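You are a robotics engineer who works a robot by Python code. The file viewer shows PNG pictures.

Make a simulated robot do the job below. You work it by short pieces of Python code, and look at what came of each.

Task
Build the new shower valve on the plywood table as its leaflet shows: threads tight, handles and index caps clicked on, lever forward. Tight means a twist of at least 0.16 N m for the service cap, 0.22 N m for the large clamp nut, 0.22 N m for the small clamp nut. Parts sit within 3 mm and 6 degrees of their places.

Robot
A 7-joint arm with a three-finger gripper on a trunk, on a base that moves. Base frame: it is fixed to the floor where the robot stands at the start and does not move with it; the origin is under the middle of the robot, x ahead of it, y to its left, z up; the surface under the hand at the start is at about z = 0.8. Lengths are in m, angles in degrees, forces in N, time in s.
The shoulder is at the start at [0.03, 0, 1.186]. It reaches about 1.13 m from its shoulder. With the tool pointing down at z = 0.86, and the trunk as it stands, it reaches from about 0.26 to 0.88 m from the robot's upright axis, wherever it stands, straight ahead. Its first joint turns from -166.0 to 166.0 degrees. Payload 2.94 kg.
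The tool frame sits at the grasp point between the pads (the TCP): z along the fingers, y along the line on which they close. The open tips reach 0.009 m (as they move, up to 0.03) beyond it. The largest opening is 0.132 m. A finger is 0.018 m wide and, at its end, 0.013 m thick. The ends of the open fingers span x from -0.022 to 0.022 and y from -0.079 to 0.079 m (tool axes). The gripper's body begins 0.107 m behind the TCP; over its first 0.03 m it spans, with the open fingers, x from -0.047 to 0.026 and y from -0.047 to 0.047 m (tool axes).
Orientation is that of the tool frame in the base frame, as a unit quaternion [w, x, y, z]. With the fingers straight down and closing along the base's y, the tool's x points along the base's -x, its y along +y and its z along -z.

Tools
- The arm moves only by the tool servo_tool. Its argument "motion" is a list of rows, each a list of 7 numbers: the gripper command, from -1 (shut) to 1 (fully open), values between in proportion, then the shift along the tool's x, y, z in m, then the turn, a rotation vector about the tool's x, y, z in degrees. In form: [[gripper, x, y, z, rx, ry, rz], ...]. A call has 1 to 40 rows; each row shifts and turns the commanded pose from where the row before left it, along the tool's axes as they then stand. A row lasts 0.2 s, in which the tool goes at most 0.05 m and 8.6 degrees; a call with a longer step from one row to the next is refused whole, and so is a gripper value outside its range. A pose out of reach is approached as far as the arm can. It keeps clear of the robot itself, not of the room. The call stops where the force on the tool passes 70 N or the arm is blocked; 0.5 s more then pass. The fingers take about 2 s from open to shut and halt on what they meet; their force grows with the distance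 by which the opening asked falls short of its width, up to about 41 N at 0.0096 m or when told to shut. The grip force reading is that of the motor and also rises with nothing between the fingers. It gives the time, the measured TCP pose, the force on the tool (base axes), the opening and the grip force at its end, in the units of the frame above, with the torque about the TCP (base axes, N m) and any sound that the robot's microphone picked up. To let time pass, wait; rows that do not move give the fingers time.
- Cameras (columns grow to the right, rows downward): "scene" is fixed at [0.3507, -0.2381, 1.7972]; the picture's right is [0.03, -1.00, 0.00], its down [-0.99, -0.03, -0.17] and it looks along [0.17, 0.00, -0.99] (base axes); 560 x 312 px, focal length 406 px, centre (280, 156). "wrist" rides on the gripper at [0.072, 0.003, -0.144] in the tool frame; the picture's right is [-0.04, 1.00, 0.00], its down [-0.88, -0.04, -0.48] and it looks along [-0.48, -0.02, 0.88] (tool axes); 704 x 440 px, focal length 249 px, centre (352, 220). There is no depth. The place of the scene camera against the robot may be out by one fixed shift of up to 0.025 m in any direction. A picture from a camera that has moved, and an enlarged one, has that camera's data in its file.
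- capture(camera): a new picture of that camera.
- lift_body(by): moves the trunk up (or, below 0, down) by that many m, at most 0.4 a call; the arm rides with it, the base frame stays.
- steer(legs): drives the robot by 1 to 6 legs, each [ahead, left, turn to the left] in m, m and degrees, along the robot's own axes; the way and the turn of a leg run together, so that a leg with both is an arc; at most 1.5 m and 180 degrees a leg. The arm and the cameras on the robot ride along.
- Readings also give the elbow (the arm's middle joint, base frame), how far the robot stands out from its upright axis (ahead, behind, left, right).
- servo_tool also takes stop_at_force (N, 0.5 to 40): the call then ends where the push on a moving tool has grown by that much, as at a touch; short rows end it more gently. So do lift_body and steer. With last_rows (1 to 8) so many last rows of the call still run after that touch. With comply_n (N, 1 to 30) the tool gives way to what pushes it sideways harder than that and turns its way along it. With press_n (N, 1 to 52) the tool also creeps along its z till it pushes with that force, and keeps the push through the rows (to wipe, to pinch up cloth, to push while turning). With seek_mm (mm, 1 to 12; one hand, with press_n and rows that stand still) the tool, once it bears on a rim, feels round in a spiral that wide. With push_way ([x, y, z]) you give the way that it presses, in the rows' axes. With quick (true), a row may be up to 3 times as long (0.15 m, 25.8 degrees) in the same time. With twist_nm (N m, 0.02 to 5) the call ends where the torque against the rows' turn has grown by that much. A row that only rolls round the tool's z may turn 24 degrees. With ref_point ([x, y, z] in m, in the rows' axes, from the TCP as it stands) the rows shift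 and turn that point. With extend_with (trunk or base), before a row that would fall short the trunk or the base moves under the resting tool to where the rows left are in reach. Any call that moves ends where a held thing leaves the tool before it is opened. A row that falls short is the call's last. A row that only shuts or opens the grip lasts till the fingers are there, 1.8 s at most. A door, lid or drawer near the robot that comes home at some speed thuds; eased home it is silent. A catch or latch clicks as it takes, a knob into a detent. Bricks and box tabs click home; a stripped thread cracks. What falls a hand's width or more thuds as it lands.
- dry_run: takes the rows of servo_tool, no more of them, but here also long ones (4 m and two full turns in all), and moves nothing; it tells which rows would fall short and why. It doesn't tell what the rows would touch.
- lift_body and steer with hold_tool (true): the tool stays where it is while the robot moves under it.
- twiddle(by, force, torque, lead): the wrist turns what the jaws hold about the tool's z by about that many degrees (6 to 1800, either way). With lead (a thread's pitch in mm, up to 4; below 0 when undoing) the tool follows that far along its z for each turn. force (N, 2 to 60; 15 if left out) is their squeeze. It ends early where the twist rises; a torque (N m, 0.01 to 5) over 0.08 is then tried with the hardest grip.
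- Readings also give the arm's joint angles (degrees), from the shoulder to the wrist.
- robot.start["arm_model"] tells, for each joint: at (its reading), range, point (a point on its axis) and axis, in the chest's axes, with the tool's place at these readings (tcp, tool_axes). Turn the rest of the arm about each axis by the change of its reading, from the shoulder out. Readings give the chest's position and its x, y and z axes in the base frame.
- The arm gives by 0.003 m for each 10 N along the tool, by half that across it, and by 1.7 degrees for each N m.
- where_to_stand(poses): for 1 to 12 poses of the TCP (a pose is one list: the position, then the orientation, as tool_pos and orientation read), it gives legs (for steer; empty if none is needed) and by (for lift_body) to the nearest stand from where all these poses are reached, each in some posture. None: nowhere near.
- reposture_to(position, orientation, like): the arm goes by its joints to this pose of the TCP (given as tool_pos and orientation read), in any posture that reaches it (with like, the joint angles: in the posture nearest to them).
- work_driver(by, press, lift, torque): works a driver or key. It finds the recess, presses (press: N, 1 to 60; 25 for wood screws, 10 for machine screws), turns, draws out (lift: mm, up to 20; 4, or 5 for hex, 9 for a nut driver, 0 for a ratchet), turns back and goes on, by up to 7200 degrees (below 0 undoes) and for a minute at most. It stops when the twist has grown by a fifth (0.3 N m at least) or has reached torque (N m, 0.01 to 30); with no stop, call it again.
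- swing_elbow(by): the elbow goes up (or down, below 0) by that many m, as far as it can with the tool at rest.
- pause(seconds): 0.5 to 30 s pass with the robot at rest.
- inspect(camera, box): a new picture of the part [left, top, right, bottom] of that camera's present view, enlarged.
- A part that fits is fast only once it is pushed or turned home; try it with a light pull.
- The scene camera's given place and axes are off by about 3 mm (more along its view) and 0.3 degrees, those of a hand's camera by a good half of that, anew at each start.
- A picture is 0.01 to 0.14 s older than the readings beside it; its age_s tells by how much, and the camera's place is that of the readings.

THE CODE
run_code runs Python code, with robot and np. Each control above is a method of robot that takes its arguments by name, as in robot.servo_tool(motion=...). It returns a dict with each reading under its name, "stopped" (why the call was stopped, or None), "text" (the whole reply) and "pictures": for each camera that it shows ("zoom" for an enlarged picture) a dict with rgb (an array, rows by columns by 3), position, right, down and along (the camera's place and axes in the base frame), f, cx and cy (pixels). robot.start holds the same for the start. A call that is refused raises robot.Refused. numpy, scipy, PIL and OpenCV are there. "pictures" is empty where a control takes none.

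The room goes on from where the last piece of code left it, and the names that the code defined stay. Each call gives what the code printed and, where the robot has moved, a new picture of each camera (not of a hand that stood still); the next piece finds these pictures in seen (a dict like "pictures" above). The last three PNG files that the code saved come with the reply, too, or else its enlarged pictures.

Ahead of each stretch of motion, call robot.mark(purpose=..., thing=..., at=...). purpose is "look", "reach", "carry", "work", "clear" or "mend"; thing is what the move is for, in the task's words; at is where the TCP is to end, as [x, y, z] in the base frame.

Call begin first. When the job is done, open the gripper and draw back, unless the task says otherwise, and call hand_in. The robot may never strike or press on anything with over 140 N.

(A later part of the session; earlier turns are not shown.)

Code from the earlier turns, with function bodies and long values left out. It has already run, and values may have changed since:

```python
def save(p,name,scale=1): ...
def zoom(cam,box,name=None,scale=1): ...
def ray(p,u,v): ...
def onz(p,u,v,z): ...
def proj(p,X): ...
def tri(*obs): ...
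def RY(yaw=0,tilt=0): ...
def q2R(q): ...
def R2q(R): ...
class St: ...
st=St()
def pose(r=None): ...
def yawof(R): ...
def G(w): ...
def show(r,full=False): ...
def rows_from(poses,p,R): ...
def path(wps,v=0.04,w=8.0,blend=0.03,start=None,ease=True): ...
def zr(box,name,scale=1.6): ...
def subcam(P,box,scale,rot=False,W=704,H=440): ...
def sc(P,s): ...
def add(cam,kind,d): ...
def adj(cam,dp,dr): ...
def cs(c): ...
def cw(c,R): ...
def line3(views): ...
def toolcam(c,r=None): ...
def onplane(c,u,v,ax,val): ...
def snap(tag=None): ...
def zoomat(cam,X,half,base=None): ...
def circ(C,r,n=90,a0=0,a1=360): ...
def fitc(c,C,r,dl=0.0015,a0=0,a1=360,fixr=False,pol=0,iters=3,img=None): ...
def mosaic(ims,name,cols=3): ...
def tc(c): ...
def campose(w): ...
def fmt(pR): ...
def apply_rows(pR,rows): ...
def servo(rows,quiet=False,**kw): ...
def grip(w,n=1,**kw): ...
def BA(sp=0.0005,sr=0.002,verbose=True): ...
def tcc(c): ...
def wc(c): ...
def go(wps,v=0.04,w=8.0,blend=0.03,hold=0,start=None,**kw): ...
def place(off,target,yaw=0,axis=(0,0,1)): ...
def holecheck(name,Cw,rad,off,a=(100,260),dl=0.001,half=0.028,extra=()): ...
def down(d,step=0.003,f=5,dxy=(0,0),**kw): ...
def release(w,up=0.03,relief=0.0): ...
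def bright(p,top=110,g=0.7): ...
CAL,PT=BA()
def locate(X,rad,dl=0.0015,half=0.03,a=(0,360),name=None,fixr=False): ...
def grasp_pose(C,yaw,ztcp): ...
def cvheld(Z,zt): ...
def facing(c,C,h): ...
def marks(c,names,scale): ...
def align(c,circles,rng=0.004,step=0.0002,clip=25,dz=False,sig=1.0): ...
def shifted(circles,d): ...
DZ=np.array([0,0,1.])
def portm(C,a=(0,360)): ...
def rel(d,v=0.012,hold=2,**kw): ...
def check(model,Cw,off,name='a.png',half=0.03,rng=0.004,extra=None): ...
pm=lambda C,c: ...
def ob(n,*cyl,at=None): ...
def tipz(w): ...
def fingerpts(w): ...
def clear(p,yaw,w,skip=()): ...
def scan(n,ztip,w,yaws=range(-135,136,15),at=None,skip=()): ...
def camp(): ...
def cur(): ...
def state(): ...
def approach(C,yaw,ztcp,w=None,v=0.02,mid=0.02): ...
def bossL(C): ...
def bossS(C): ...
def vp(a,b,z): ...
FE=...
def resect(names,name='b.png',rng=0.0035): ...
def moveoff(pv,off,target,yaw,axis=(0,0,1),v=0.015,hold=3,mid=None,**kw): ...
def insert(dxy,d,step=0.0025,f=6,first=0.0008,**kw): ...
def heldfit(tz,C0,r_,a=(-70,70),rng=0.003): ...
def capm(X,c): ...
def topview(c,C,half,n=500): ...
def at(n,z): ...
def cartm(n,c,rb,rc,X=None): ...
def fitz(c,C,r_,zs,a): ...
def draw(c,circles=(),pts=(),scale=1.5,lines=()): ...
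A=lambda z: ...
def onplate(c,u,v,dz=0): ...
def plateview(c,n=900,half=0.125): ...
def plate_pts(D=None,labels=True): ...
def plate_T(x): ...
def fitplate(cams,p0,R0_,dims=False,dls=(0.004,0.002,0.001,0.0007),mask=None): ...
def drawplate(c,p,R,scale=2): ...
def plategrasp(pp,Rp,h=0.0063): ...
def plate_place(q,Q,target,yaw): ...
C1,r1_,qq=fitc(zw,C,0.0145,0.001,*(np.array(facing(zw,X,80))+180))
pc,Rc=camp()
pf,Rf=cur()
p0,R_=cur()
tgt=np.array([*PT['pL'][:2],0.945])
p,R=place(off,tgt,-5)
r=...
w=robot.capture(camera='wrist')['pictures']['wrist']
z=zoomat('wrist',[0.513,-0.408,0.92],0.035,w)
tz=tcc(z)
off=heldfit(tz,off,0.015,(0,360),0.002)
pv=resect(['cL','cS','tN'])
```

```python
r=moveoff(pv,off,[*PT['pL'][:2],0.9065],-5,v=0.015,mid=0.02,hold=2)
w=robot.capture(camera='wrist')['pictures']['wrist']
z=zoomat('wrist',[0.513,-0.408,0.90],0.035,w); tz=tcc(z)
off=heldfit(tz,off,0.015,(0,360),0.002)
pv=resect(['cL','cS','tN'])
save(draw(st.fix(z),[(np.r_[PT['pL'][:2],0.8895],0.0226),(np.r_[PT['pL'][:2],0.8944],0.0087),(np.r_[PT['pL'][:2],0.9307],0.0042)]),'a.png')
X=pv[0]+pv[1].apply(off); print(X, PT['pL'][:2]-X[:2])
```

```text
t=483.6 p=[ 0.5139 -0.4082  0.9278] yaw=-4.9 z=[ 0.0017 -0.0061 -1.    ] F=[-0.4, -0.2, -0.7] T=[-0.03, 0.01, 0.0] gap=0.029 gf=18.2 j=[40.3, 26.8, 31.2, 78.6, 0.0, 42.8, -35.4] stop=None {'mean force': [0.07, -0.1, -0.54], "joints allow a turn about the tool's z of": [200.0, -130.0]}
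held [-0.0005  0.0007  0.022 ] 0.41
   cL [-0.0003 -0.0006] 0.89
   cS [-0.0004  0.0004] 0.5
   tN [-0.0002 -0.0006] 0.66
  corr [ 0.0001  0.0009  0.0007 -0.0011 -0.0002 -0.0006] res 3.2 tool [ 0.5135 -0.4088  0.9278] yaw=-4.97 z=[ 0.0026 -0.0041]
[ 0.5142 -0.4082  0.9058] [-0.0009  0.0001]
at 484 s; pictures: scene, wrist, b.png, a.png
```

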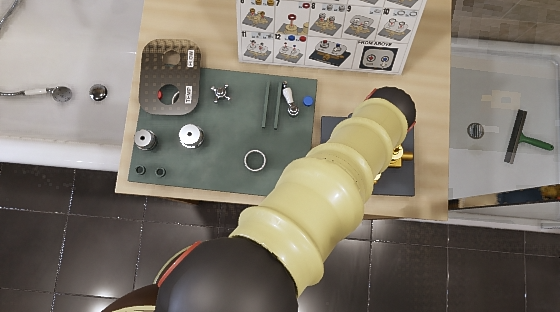

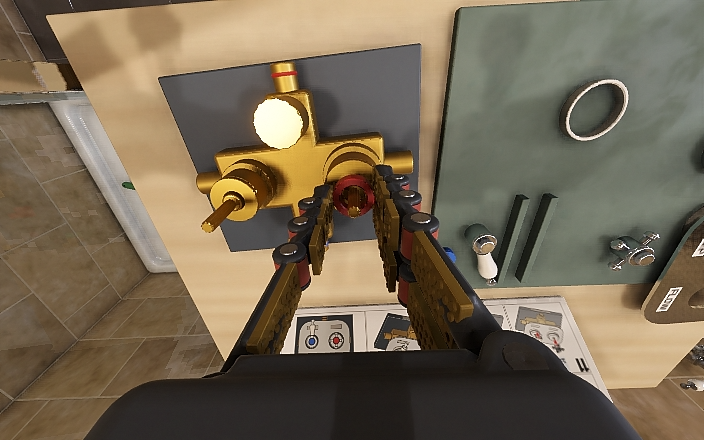

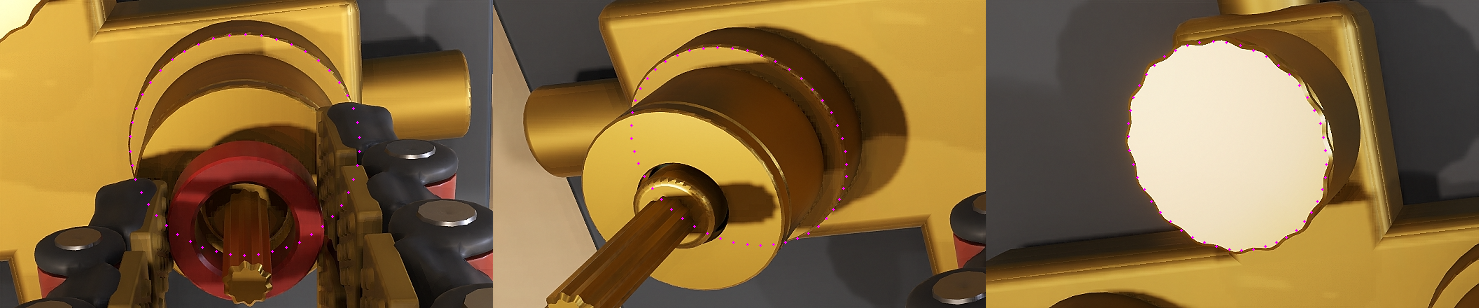

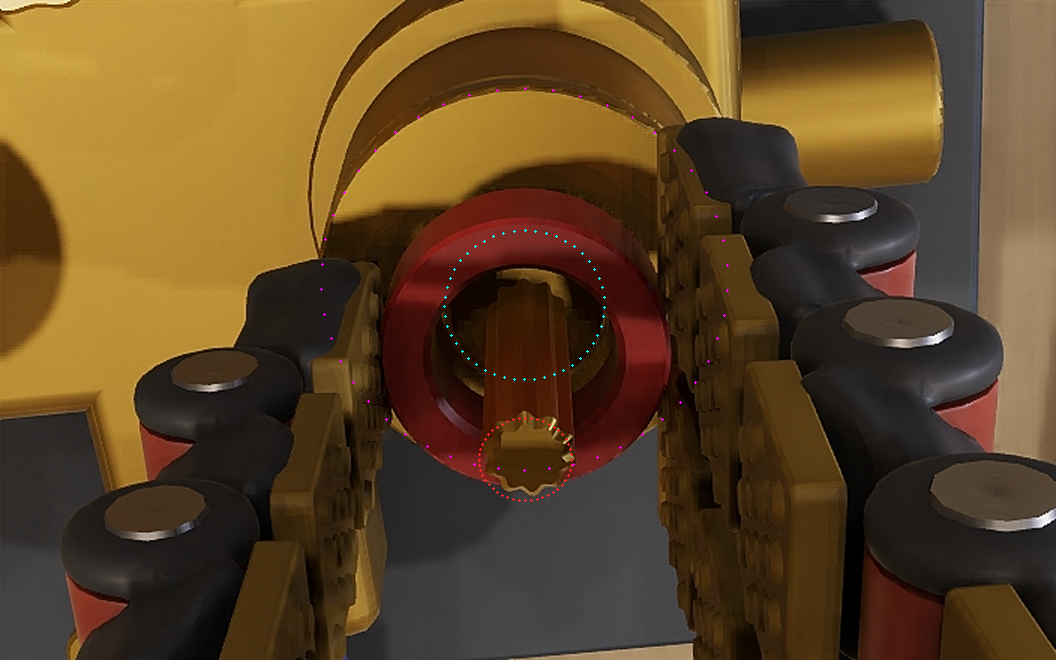

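```python
r=insert([-0.0007,0.0002],0.0105,step=0.0025,f=5)
state()
w=robot.capture(camera='wrist')['pictures']['wrist']
z=zoomat('wrist',[0.513,-0.408,0.90],0.035,w); tz=tcc(z)
off=heldfit(tz,off,0.015,(-80,80),0.002)
pv=resect(['cL','cS','tN'])
save(draw(st.fix(z),[(np.r_[PT['pL'][:2],0.8895],0.0226),(np.r_[PT['pL'][:2],0.8975],0.015),(np.r_[PT['pL'][:2],0.9307],0.0042)]),'a.png')
X=pv[0]+pv[1].apply(off); print(X, PT['pL'][:2]-X[:2])
```

```text
t=485.0 p=[ 0.5128 -0.4097  0.9197] yaw=-4.9 z=[ 0.0017 -0.0081 -1.    ] F=[0.2, 0.1, 5.1] T=[-0.03, 0.05, -0.02] gap=0.029 gf=17.7 j=[40.3, 27.4, 31.6, 78.4, -0.1, 42.1, -35.3] stop=None {"joints allow a turn about the tool's z of": [200.0, -130.0]}
cmd [ 0.513  -0.4086  0.9169] yaw=-4.93 z=[ 0.0021 -0.0045] | cam [ 0.5134 -0.4093  0.9181] yaw=-5.01 z=[ 0.0005 -0.0041] | fused [ 0.5131 -0.4095  0.9189] yaw=-4.97 z=[ 0.0011 -0.0061]
held [-0.0003  0.0007  0.022 ] 0.38
   cL [-0.     -0.0005] 0.82
   cS [-0.0004  0.0001] 0.51
   tN [ 0.0003 -0.    ] 0.66
  corr [-0.0005  0.0004  0.0011  0.0001 -0.0004  0.002 ] res 1.1 tool [ 0.513  -0.4088  0.9192] yaw=-4.90 z=[ 0.001 -0.004]
[ 0.5134 -0.4082  0.8972] [-0.0002  0.0002]
at 485 s; pictures: scene, wrist, b.png, a.png
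```

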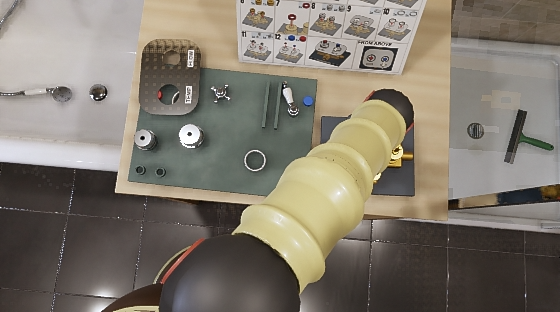

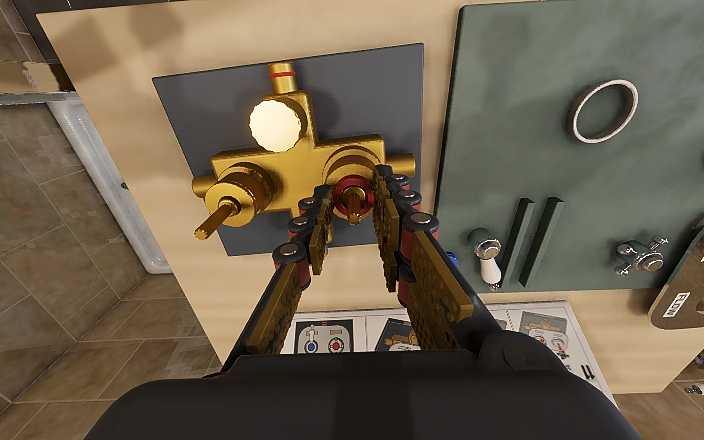

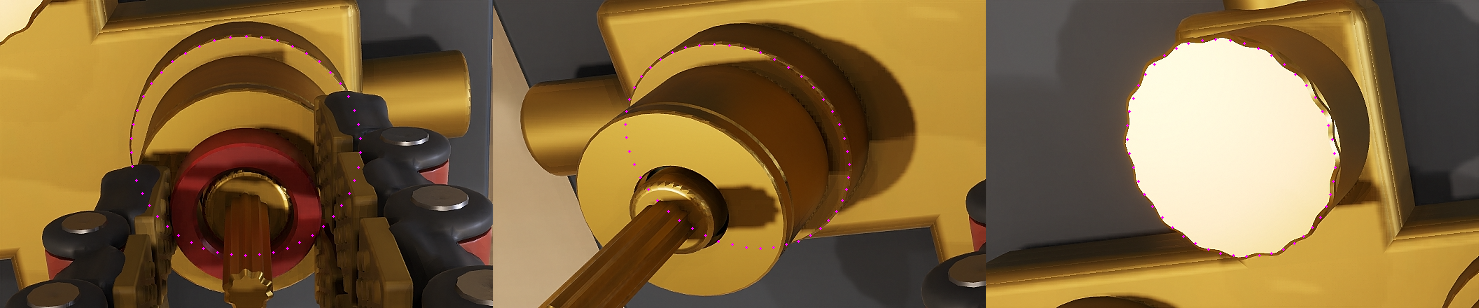

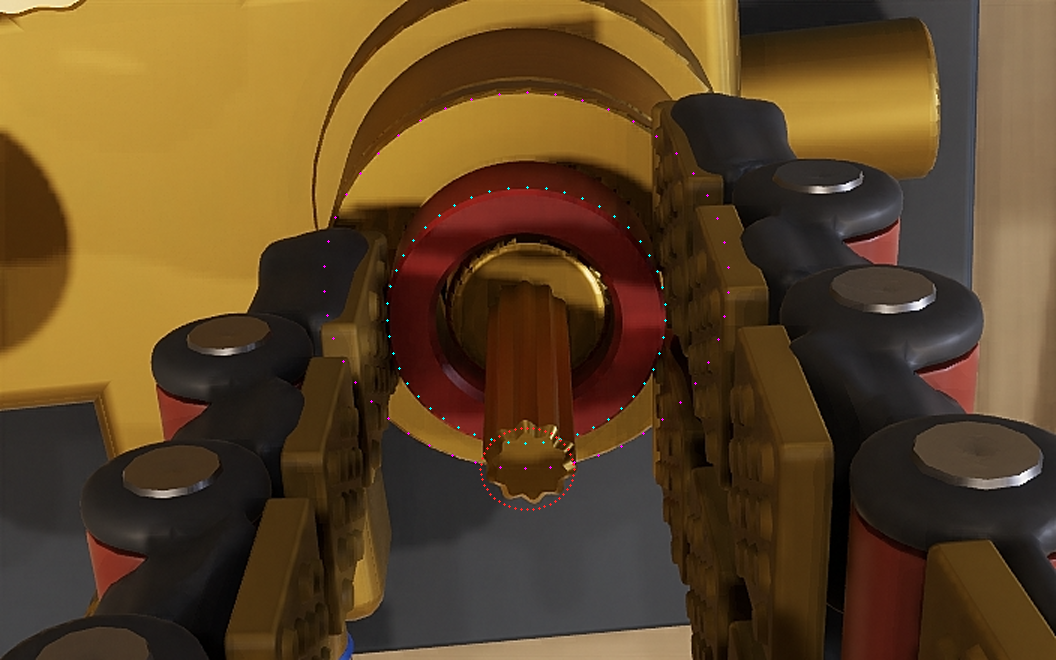

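```python
zs_=zoomat('wrist',[0.513,-0.408,0.929],0.008,w); STEM1=st.fix(zs_)
zs2=zoomat('wrist',[0.5112,-0.504,0.929],0.008,w); STEM1S=st.fix(zs2)
robot.mark(purpose='clear',thing='red stop ring',at=[0.513,-0.408,0.975])
release(0.040,relief=0.001)
p0,R_=cur()
robot.mark(purpose='reach',thing='large chrome sleeve',at=[0.5467,-0.0266,0.876])
p,R=grasp_pose(PT['slvL'],0,0.905)
r=go([(p0+[0,0,0.06],None,G(0.044)),(np.array([p[0],p[1]-0.05,0.955]),R,G(0.066)),(p,R,G(0.066))],v=0.045,blend=0.04,hold=2)
state()
mosaic([STEM1['rgb'],STEM1S['rgb']],'b.png',2)
w=robot.capture(camera='wrist')['pictures']['wrist']; z=zoomat('wrist',PT['slvL'],0.04,w); c=wc(z)
d,s=align(c,[(PT['slvL'],0.0058),(PT['slvL'],0.0245)],0.004); print(d,s)
save(draw(c,shifted([(PT['slvL'],0.0058),(PT['slvL'],0.0245),(PT['slvL']-0.017*DZ,0.0295)],d)),'a.png')
```

```text
t=485.9 p=[ 0.5135 -0.4089  0.9192] yaw=-4.9 z=[-0.0003 -0.006  -1.    ] F=[0.1, -0.5, -0.9] T=[-0.04, 0.02, -0.02] gap=0.0402 gf=0.1 j=[40.3, 27.5, 31.6, 78.3, -0.1, 42.1, -35.3] stop=None {"joints allow a turn about the tool's z of": [200.0, -130.0]}
t=489.9 p=[ 0.5472 -0.0248  0.9075] yaw=0.1 z=[ 0.006  0.006 -1.   ] F=[0.9, -0.2, 0.1] T=[0.01, 0.01, 0.02] gap=0.0662 gf=0.1 j=[3.0, 14.1, 38.9, 95.2, 0.7, 31.3, -3.7] stop=None {'mean force': [0.29, 0.05, 0.11], "joints allow a turn about the tool's z of": [170.0, -170.0]}
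cmd [ 0.5467 -0.0274  0.905 ] yaw=0.00 z=[0. 0.] | cam [ 0.546  -0.0255  0.9059] yaw=0.12 z=[0.0028 0.0052] | fused [ 0.5466 -0.0251  0.9067] yaw=0.12 z=[0.0044 0.0056]
[-0.0013 -0.0004  0.    ] 0.42864483115763347
at 490 s; pictures: scene, wrist, b.png, a.png
```

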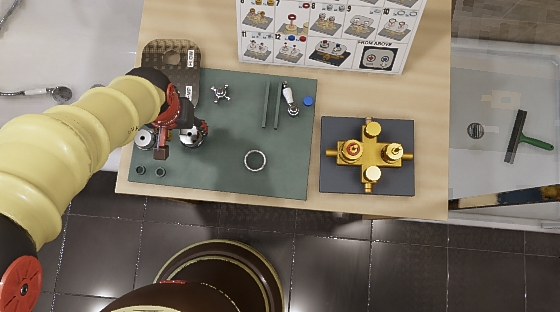

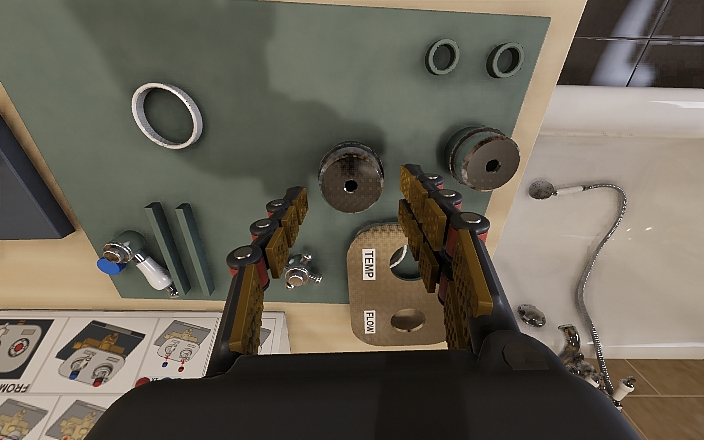

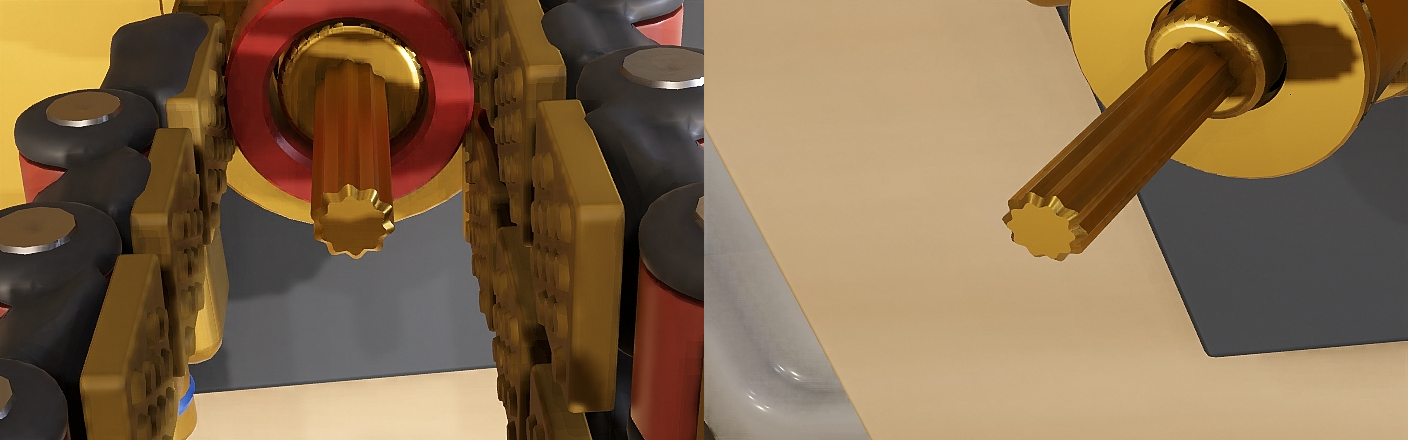

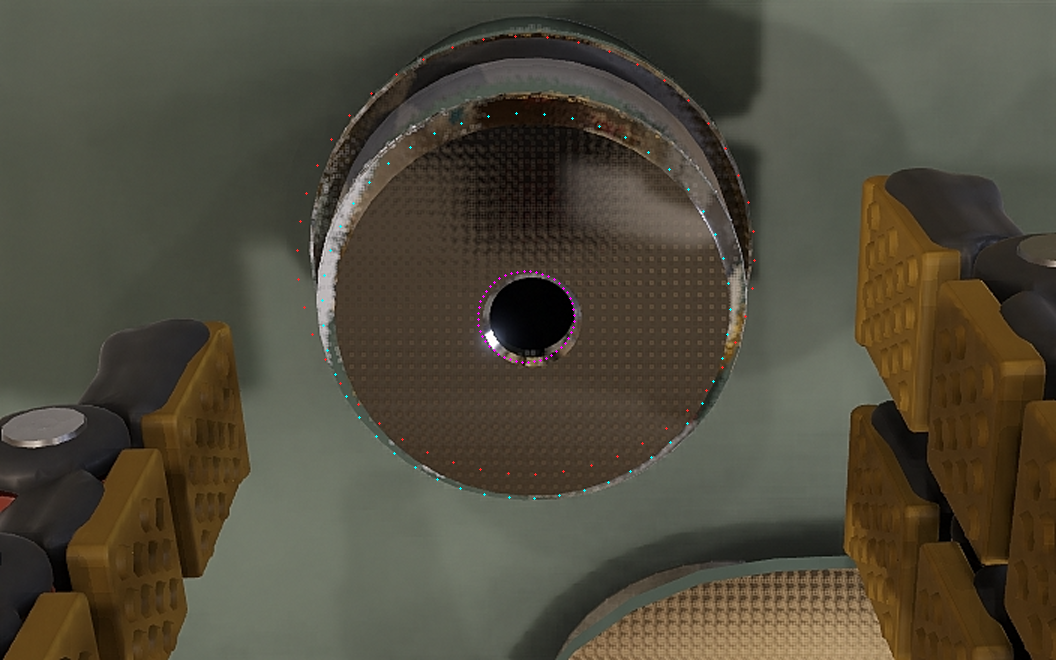

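```python
C0=PT['slvL']+[-0.0007,0.0,0]
a=fitc(c,C0,0.0237,dl=0.001); b=fitc(c,C0,0.0059,dl=0.0008); print(a,b)
save(draw(c,[(a[0],a[1]),(b[0],b[1])]),'b.png')
C1=(a[0]+b[0])/2
if np.linalg.norm(a[0]-b[0])<0.0008:
    r=approach(C1,0,0.876,w=0.062,v=0.02,mid=0.012); state()
    r=grip(0.045)
    w=robot.capture(camera='wrist')['pictures']['wrist']; z=zoomat('wrist',C1,0.04,w); save(z,'a.png',1.2)
```

```text
(array([ 0.5458, -0.0263,  0.8617]), np.float64(0.02373149303843096), 0.925) (array([ 0.5461, -0.0263,  0.8617]), np.float64(0.005659819278327222), 0.7833333333333333)
t=491.6 p=[ 0.546  -0.0273  0.8749] yaw=0.1 z=[ 0.004  0.004 -1.   ] F=[-0.6, 1.2, 0.2] T=[0.0, 0.05, 0.0] gap=0.062 gf=0.0 j=[3.2, 17.0, 40.3, 93.9, 0.6, 28.4, -3.9] stop=None {"joints allow a turn about the tool's z of": [170.0, -170.0]}
cmd [ 0.5466 -0.0268  0.876 ] yaw=-0.00 z=[ 0. -0.] | cam [ 0.5473 -0.0277  0.8765] yaw=0.17 z=[0.0003 0.0044] | fused [ 0.5466 -0.0275  0.8757] yaw=0.14 z=[0.0021 0.0042]
t=492.6 p=[ 0.5471 -0.0279  0.8754] yaw=-0.3 z=[ 0.002 -0.    -1.   ] F=[-0.2, -0.6, 0.6] T=[-0.02, 0.02, 0.0] gap=0.052 gf=26.9 j=[3.3, 17.0, 40.2, 93.9, 0.4, 28.6, -3.3] stop=None {'mean force': [-0.2, 0.09, 0.02], "joints allow a turn about the tool's z of": [170.0, -170.0]}
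at 493 s; pictures: scene, wrist, b.png, a.png
```

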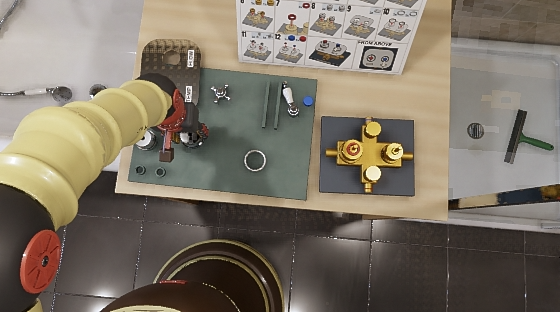

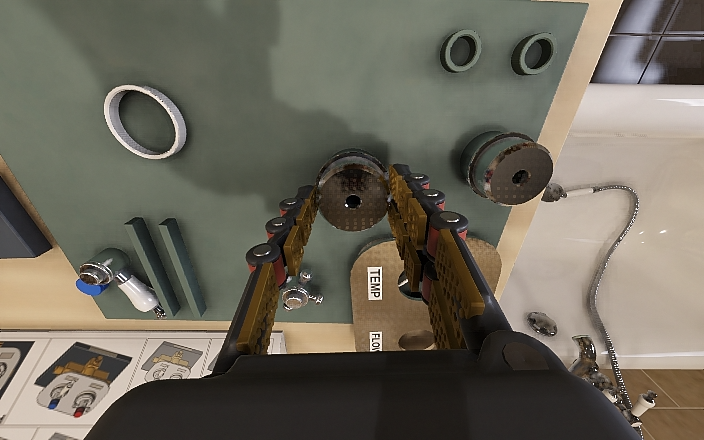

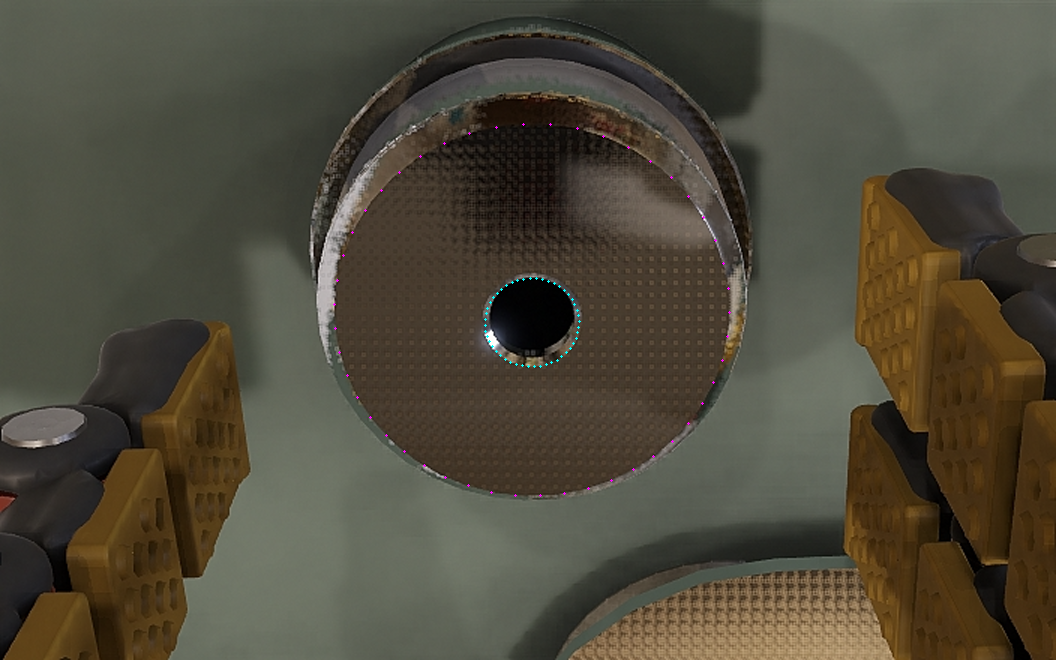

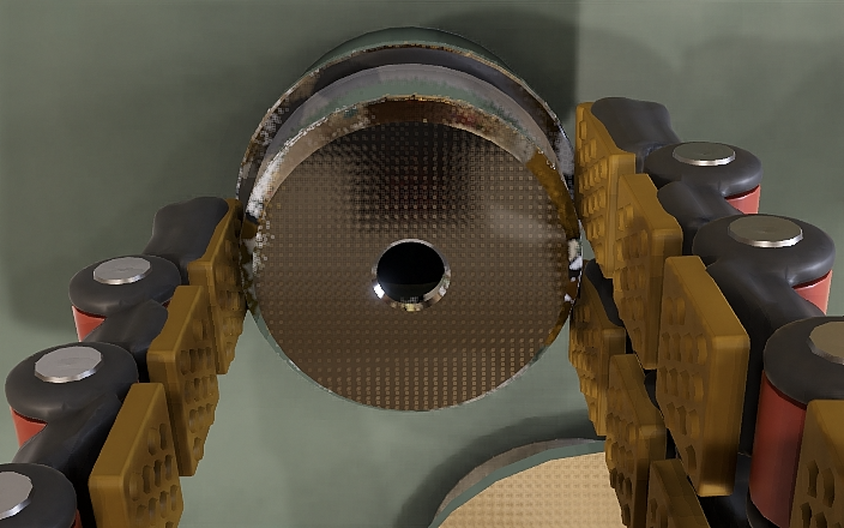

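```python
tz=tcc(z)
pc,Rc=camp(); print('top z in tool',pc[2]-0.8617)
ZT=0.0140
a=fitc(tz,[0,0.0008,ZT],0.0237,dl=0.001); b=fitc(tz,[0,0.0008,ZT],0.0058,dl=0.0008); print(a,b)
off=a[0].copy()
fl=fitc(tz,off+[0,0,0.017],0.029,dl=0.001,a0=-60,a1=60); print(fl)
bt=fitc(tz,off+[0,0,0.048],0.026,dl=0.001,a0=-25,a1=25,fixr=True); print(bt)
SLV0=tz
save(draw(tz,[(a[0],a[1]),(fl[0],fl[1]),(bt[0],bt[1])]),'b.png')
robot.mark(purpose='carry',thing='large chrome sleeve',at=[0.513,-0.408,0.924])
p0,R_=cur()
p,R=place(off,[*PT['pL'][:2],0.990],-3)
r=go([(p0+[0,0,0.07],None,None),(np.array([p[0]+0.006,p[1]+0.09,p[2]+0.008]),R,None),(p+[0,0,0.008],R,None),(p,R,None)],v=0.04,blend=0.035,hold=2)
state()
w=robot.capture(camera='wrist')['pictures']['wrist']; z=zoomat('wrist',[0.513,-0.408,0.97],0.045,w); tz=tcc(z)
a=fitc(tz,off,0.0237,dl=0.001); print(a); fl2=fitc(tz,fl[0],fl[1],dl=0.0007,a0=-60,a1=60,fixr=True); print(fl2)
save(draw(tz,[(a[0],a[1]),(fl[0],fl[1]),(bt[0],bt[1])]),'a.png')
```

```text
top z in tool 0.01509167441372039
(array([0.0002, 0.0006, 0.014 ]), np.float64(0.023799929112337387), 0.8833333333333333) (array([-0.0001,  0.0007,  0.014 ]), np.float64(0.005679057383550562), 0.7666666666666666)
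(array([0.0031, 0.0006, 0.031 ]), np.float64(0.027368406018811693), 0.8333333333333333)
(array([0.0003, 0.0003, 0.062 ]), 0.026, 1.0)
t=496.4 p=[ 0.5129 -0.408   1.004 ] yaw=-2.5 z=[-0.    -0.002 -1.   ] F=[0.2, 0.2, -0.8] T=[0.02, 0.03, 0.02] gap=0.052 gf=26.5 j=[40.3, 22.0, 28.2, 79.5, -0.1, 50.0, -37.6] stop=None {'mean force': [0.12, -0.29, -0.83], "joints allow a turn about the tool's z of": [210.0, -130.0]}
cmd [ 0.5134 -0.4086  1.004 ] yaw=-3.00 z=[ 0. -0.] | cam [ 0.5135 -0.4079  1.0032] yaw=-2.52 z=[-0.004  -0.0008] | fused [ 0.5132 -0.4079  1.0036] yaw=-2.52 z=[-0.002  -0.0014]
(array([0.0002, 0.0006, 0.014 ]), np.float64(0.023775708880123952), 0.9333333333333333)
(array([0.0031, 0.0005, 0.031 ]), np.float64(0.027368406018811693), 0.825)
at 496 s; pictures: scene, wrist, b.png, a.png
```

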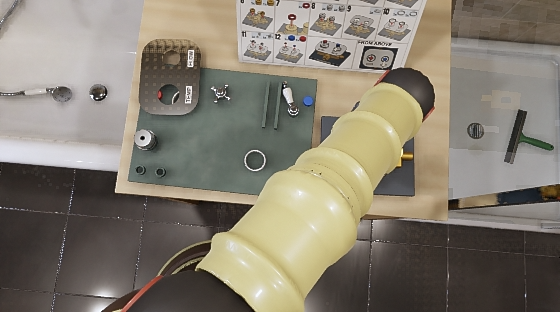

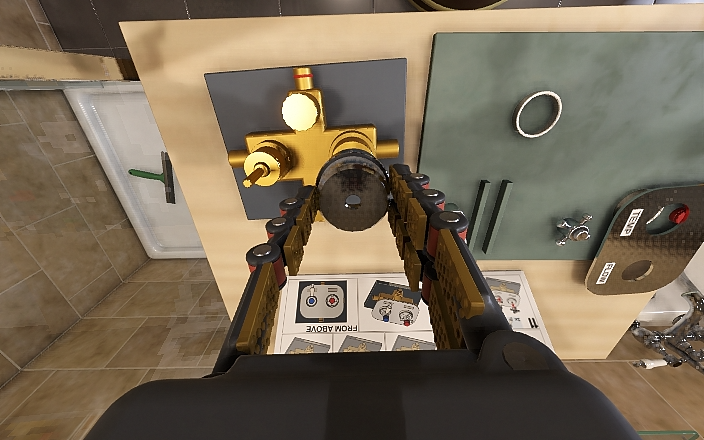

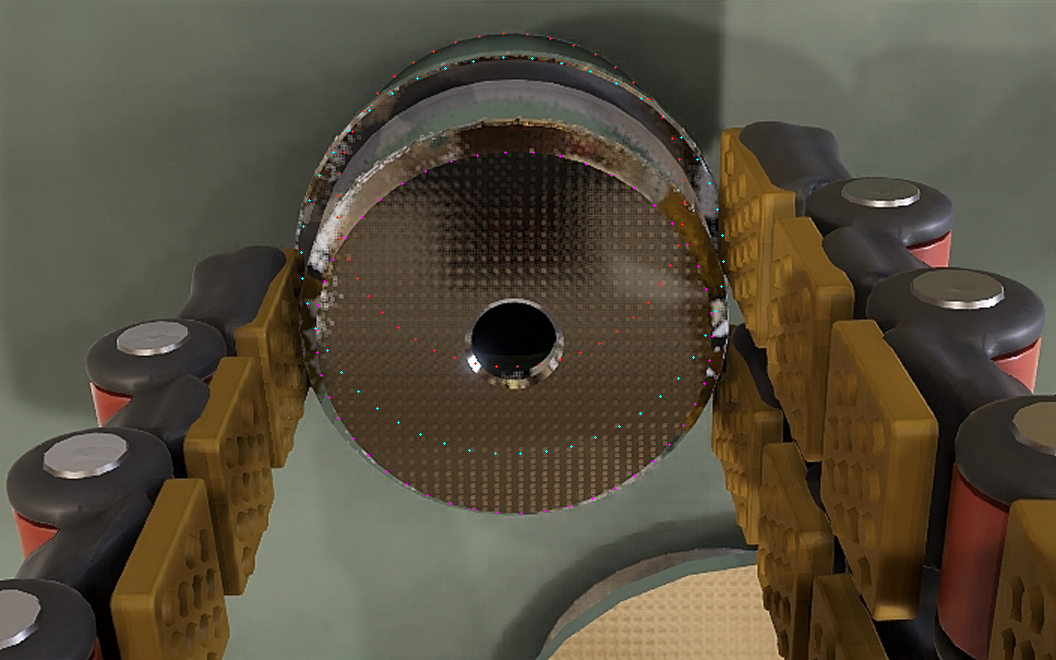

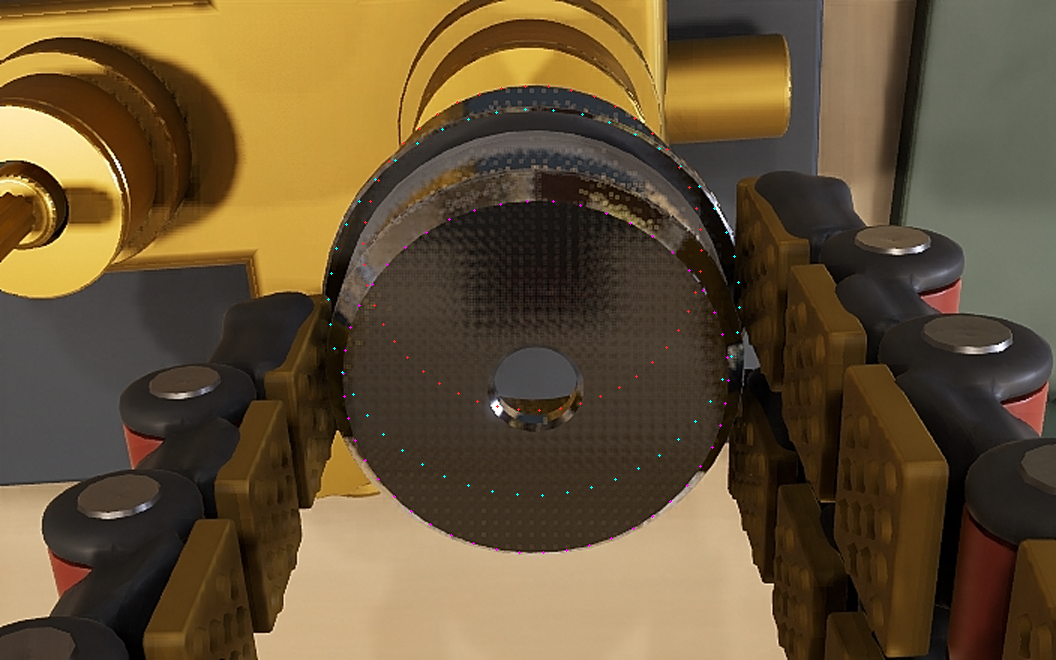

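```python
FE['nS']=lambda c:[(np.r_[PT['pS'][:2],0.8895],0.0182)]
st.arc=60
pv=resect(['cL','cS','tN'])
off=np.array([0.0002,0.0005,0.0145])
print(pv[0]+pv[1].apply(off))
r=moveoff(pv,off,[*PT['pL'][:2],0.9415],-3,v=0.02,mid=0.025,hold=2)
st.arc=30
pv=resect(['cS','tN','nS'])
X=pv[0]+pv[1].apply(off); Xb=pv[0]+pv[1].apply([0.0003,0.0004,0.062]); print(X,Xb,PT['pL'][:2]-Xb[:2])
w=robot.capture(camera='wrist')['pictures']['wrist']; z=zoomat('wrist',[0.513,-0.408,0.91],0.045,w)
save(draw(st.fix(z),[(np.r_[PT['pL'][:2],0.862],0.0265),(np.r_[PT['pL'][:2],0.8895],0.0226),(np.r_[PT['pL'][:2],0.9300],0.0042)]),'a.png')
```

```text
cL [0.0007 0.    ] 0.93
   cS [0.0007 0.0006] 0.63
   tN [ 0.0008 -0.0002] 0.78
  corr [-0.0008  0.0003  0.0007 -0.0007  0.0003 -0.0007] res 1.6 tool [ 0.5127 -0.4078  1.0039] yaw=-2.57 z=[-0.0043 -0.0014]
[ 0.5124 -0.4073  0.9894]
t=497.7 p=[ 0.5138 -0.4096  0.9564] yaw=-3.4 z=[ 0.0041  0.0019 -1.    ] F=[0.2, 0.3, -0.8] T=[-0.01, 0.01, -0.01] gap=0.052 gf=25.7 j=[40.4, 25.0, 30.0, 79.0, 0.4, 45.6, -37.3] stop=None {'mean force': [0.04, -0.07, -0.94], "joints allow a turn about the tool's z of": [210.0, -130.0]}
   cS [0.0006 0.0004] 0.59
   tN [ 0.0006 -0.0003] 0.68
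   nS [ 0.0002 -0.0005] 0.49
  corr [-0.0005  0.0005  0.0005 -0.0005  0.0005  0.0004] res 3.5 tool [ 0.5144 -0.4081  0.9573] yaw=-3.37 z=[0.0023 0.001 ]
[ 0.5143 -0.4076  0.9428] [ 0.5143 -0.4076  0.8953] [-0.0011 -0.0004]
at 498 s; pictures: scene, wrist, b.png, a.png
```

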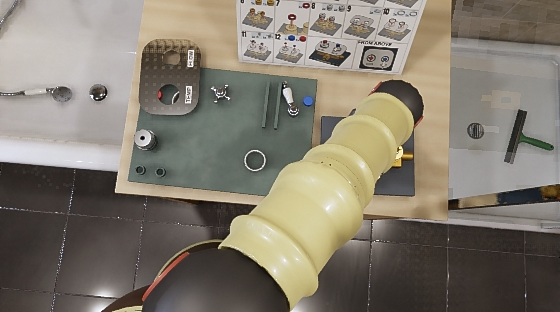

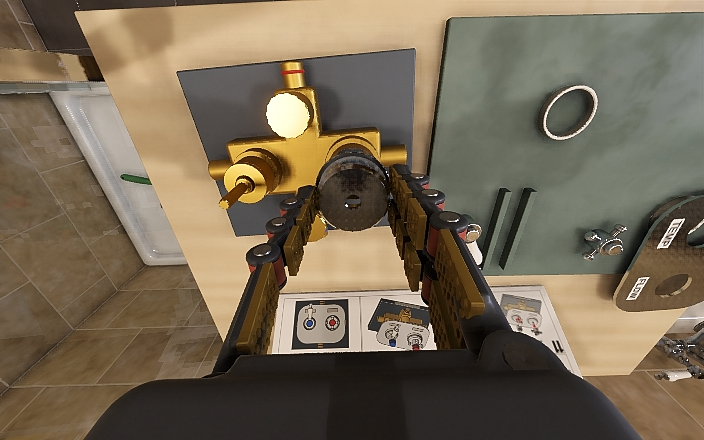

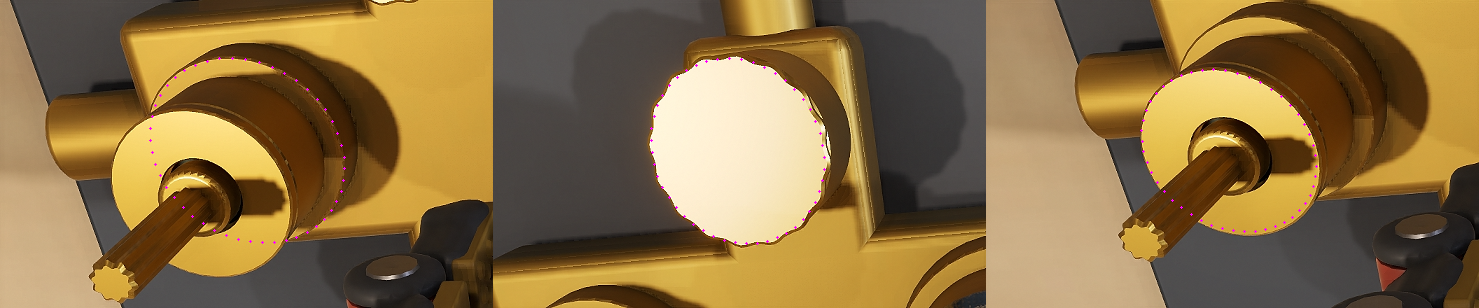

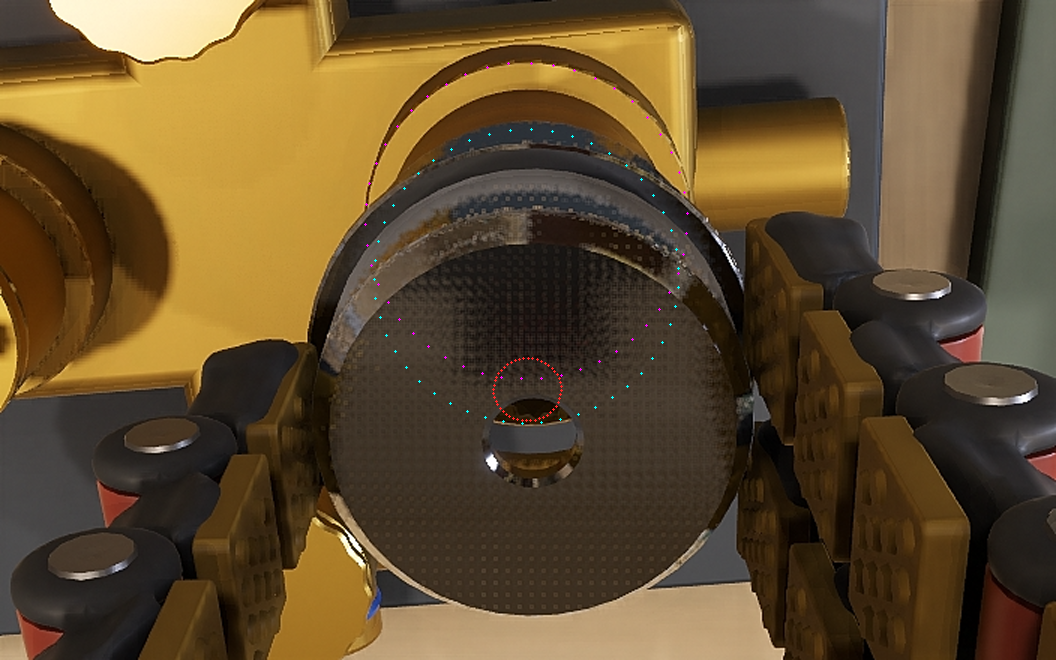

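```python
r=insert([-0.0009,-0.0004],0.0355,step=0.003,f=6)
state()
pv=resect(['cS','tN','nS'])
X=pv[0]+pv[1].apply(off); print(X,PT['pL'][:2]-X[:2])
w=robot.capture(camera='wrist')['pictures']['wrist']; z=zoomat('wrist',[0.513,-0.408,0.90],0.045,w)
print(fitc(tcc(z),[0.0002,0.0006,0.014],0.0237,dl=0.001))
save(draw(st.fix(z),[(np.r_[PT['pL'][:2],0.862],0.0265),(np.r_[PT['pL'][:2],0.9300],0.0042)]),'a.png')
```

```text
t=501.2 p=[ 0.5136 -0.4082  0.9248] yaw=-3.4 z=[ 0.0021  0.0019 -1.    ] F=[-0.5, 0.1, 0.4] T=[-0.01, 0.0, 0.01] gap=0.052 gf=26.4 j=[40.4, 27.2, 31.2, 78.4, 0.4, 42.8, -37.3] stop=stopped in row 13: the force on the tool changed by as much as was asked; the commanded pose now lies on the row's line, as far along as the tool got {"joints allow a turn about the tool's z of": [210.0, -130.0], 'stopped in row 13': "the force on the tool changed by as much as was asked; the commanded pose now lies on the row's line, as far along as the tool got"}
cmd [ 0.5133 -0.4089  0.9242] yaw=-3.45 z=[0.0012 0.0016] | cam [ 0.5129 -0.4096  0.9235] yaw=-3.46 z=[0.0002 0.0013] | fused [ 0.5133 -0.4089  0.9242] yaw=-3.45 z=[0.0012 0.0016]
   cS [-0.0014 -0.0009] 0.49
   tN [-0.0009 -0.001 ] 0.63
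   nS [-0.0016 -0.001 ] 0.51
  corr [ 0.0007  0.0013  0.001  -0.     -0.0004  0.003 ] res 0.9 tool [ 0.5137 -0.4081  0.9246] yaw=-3.28 z=[0.0006 0.0013]
[ 0.5135 -0.4076  0.9101] [-0.0003 -0.0005]
(array([0.0002, 0.0006, 0.014 ]), np.float64(0.023764057982902764), 0.925)
at 501 s; pictures: scene, wrist, b.png, a.png
```

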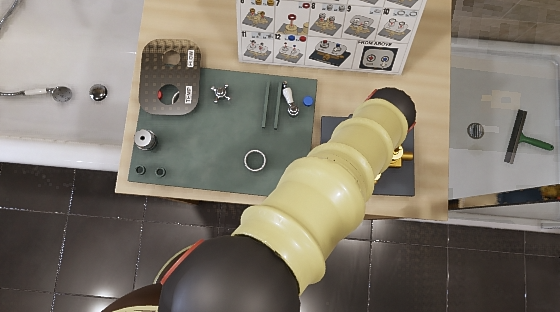

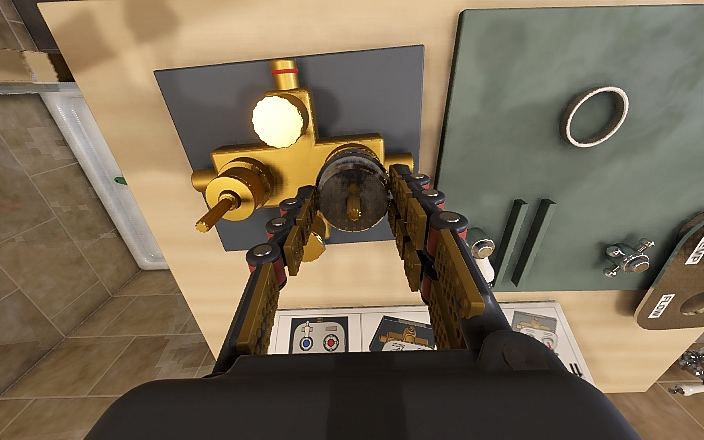

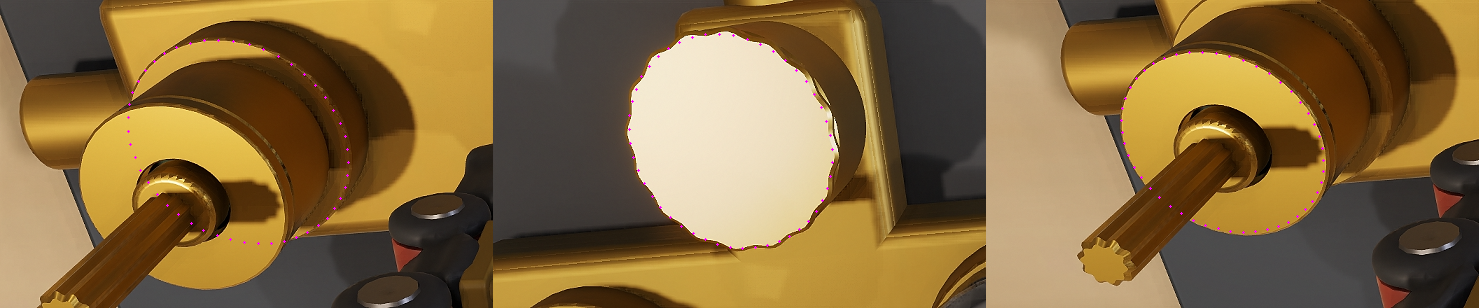

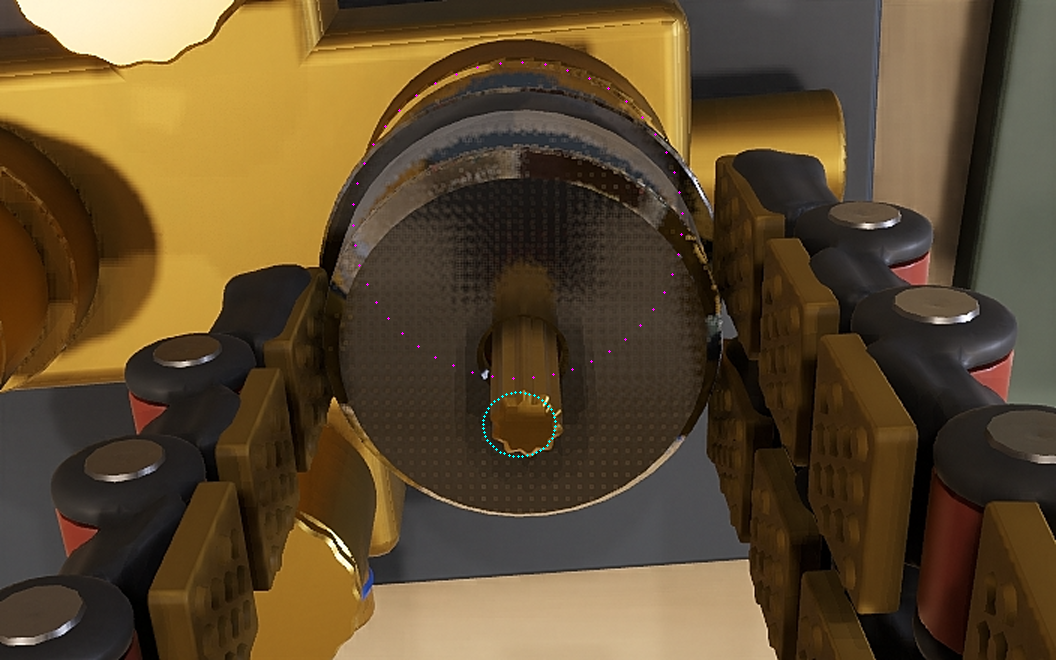

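```python
robot.mark(purpose='clear',thing='large chrome sleeve',at=[0.513,-0.408,0.975])
release(0.061)
p0,R_=cur()
robot.mark(purpose='reach',thing='small chrome sleeve',at=[0.5348,0.0838,0.877])
p,R=grasp_pose(PT['slvS'],0,0.906)
r=go([(p0+[0,0,0.055],None,G(0.061)),(np.array([p[0],p[1]-0.05,0.95]),R,G(0.057)),(p,R,G(0.057))],v=0.045,blend=0.04,hold=2)
state()
w=robot.capture(camera='wrist')['pictures']['wrist']; z=zoomat('wrist',PT['slvS'],0.035,w); c=wc(z)
d,s=align(c,[(PT['slvS'],0.0058),(PT['slvS'],0.0197)],0.004); print(d,s)
a=fitc(c,PT['slvS']+d,0.0197,dl=0.001); b=fitc(c,PT['slvS']+d,0.0058,dl=0.0008); print(a,b)
save(draw(c,[(a[0],a[1]),(b[0],b[1])]),'a.png')
```

```text
t=501.9 p=[ 0.5137 -0.4083  0.9249] yaw=-3.4 z=[ 0.0041  0.0039 -1.    ] F=[0.5, 0.4, -0.3] T=[0.03, 0.03, 0.02] gap=0.0602 gf=0.1 j=[40.4, 27.3, 31.2, 78.3, 0.4, 42.9, -37.3] stop=None {'mean force': [-0.21, 0.11, 0.27], "joints allow a turn about the tool's z of": [210.0, -130.0]}
t=505.9 p=[0.533  0.0844 0.9042] yaw=0.3 z=[ 0.002 -0.004 -1.   ] F=[-0.8, -0.3, -0.3] T=[-0.05, 0.03, 0.02] gap=0.0577 gf=0.0 j=[-9.6, 13.6, 39.4, 96.1, -0.5, 30.6, 9.7] stop=None {'mean force': [-0.06, 0.24, -0.06], "joints allow a turn about the tool's z of": [160.0, -180.0]}
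cmd [0.5348 0.083  0.906 ] yaw=-0.00 z=[0. 0.] | cam [0.534  0.084  0.9042] yaw=0.34 z=[ 0.0003 -0.0069] | fused [0.5335 0.0842 0.9042] yaw=0.34 z=[ 0.0012 -0.0055]
[0.0016 0.0013 0.    ] 0.4542154977055252
(array([0.5363, 0.0847, 0.8621]), np.float64(0.019942470166803332), 0.85) (array([0.5366, 0.085 , 0.8621]), np.float64(0.005705838867076634), 0.775)
at 506 s; pictures: scene, wrist, a.png
```

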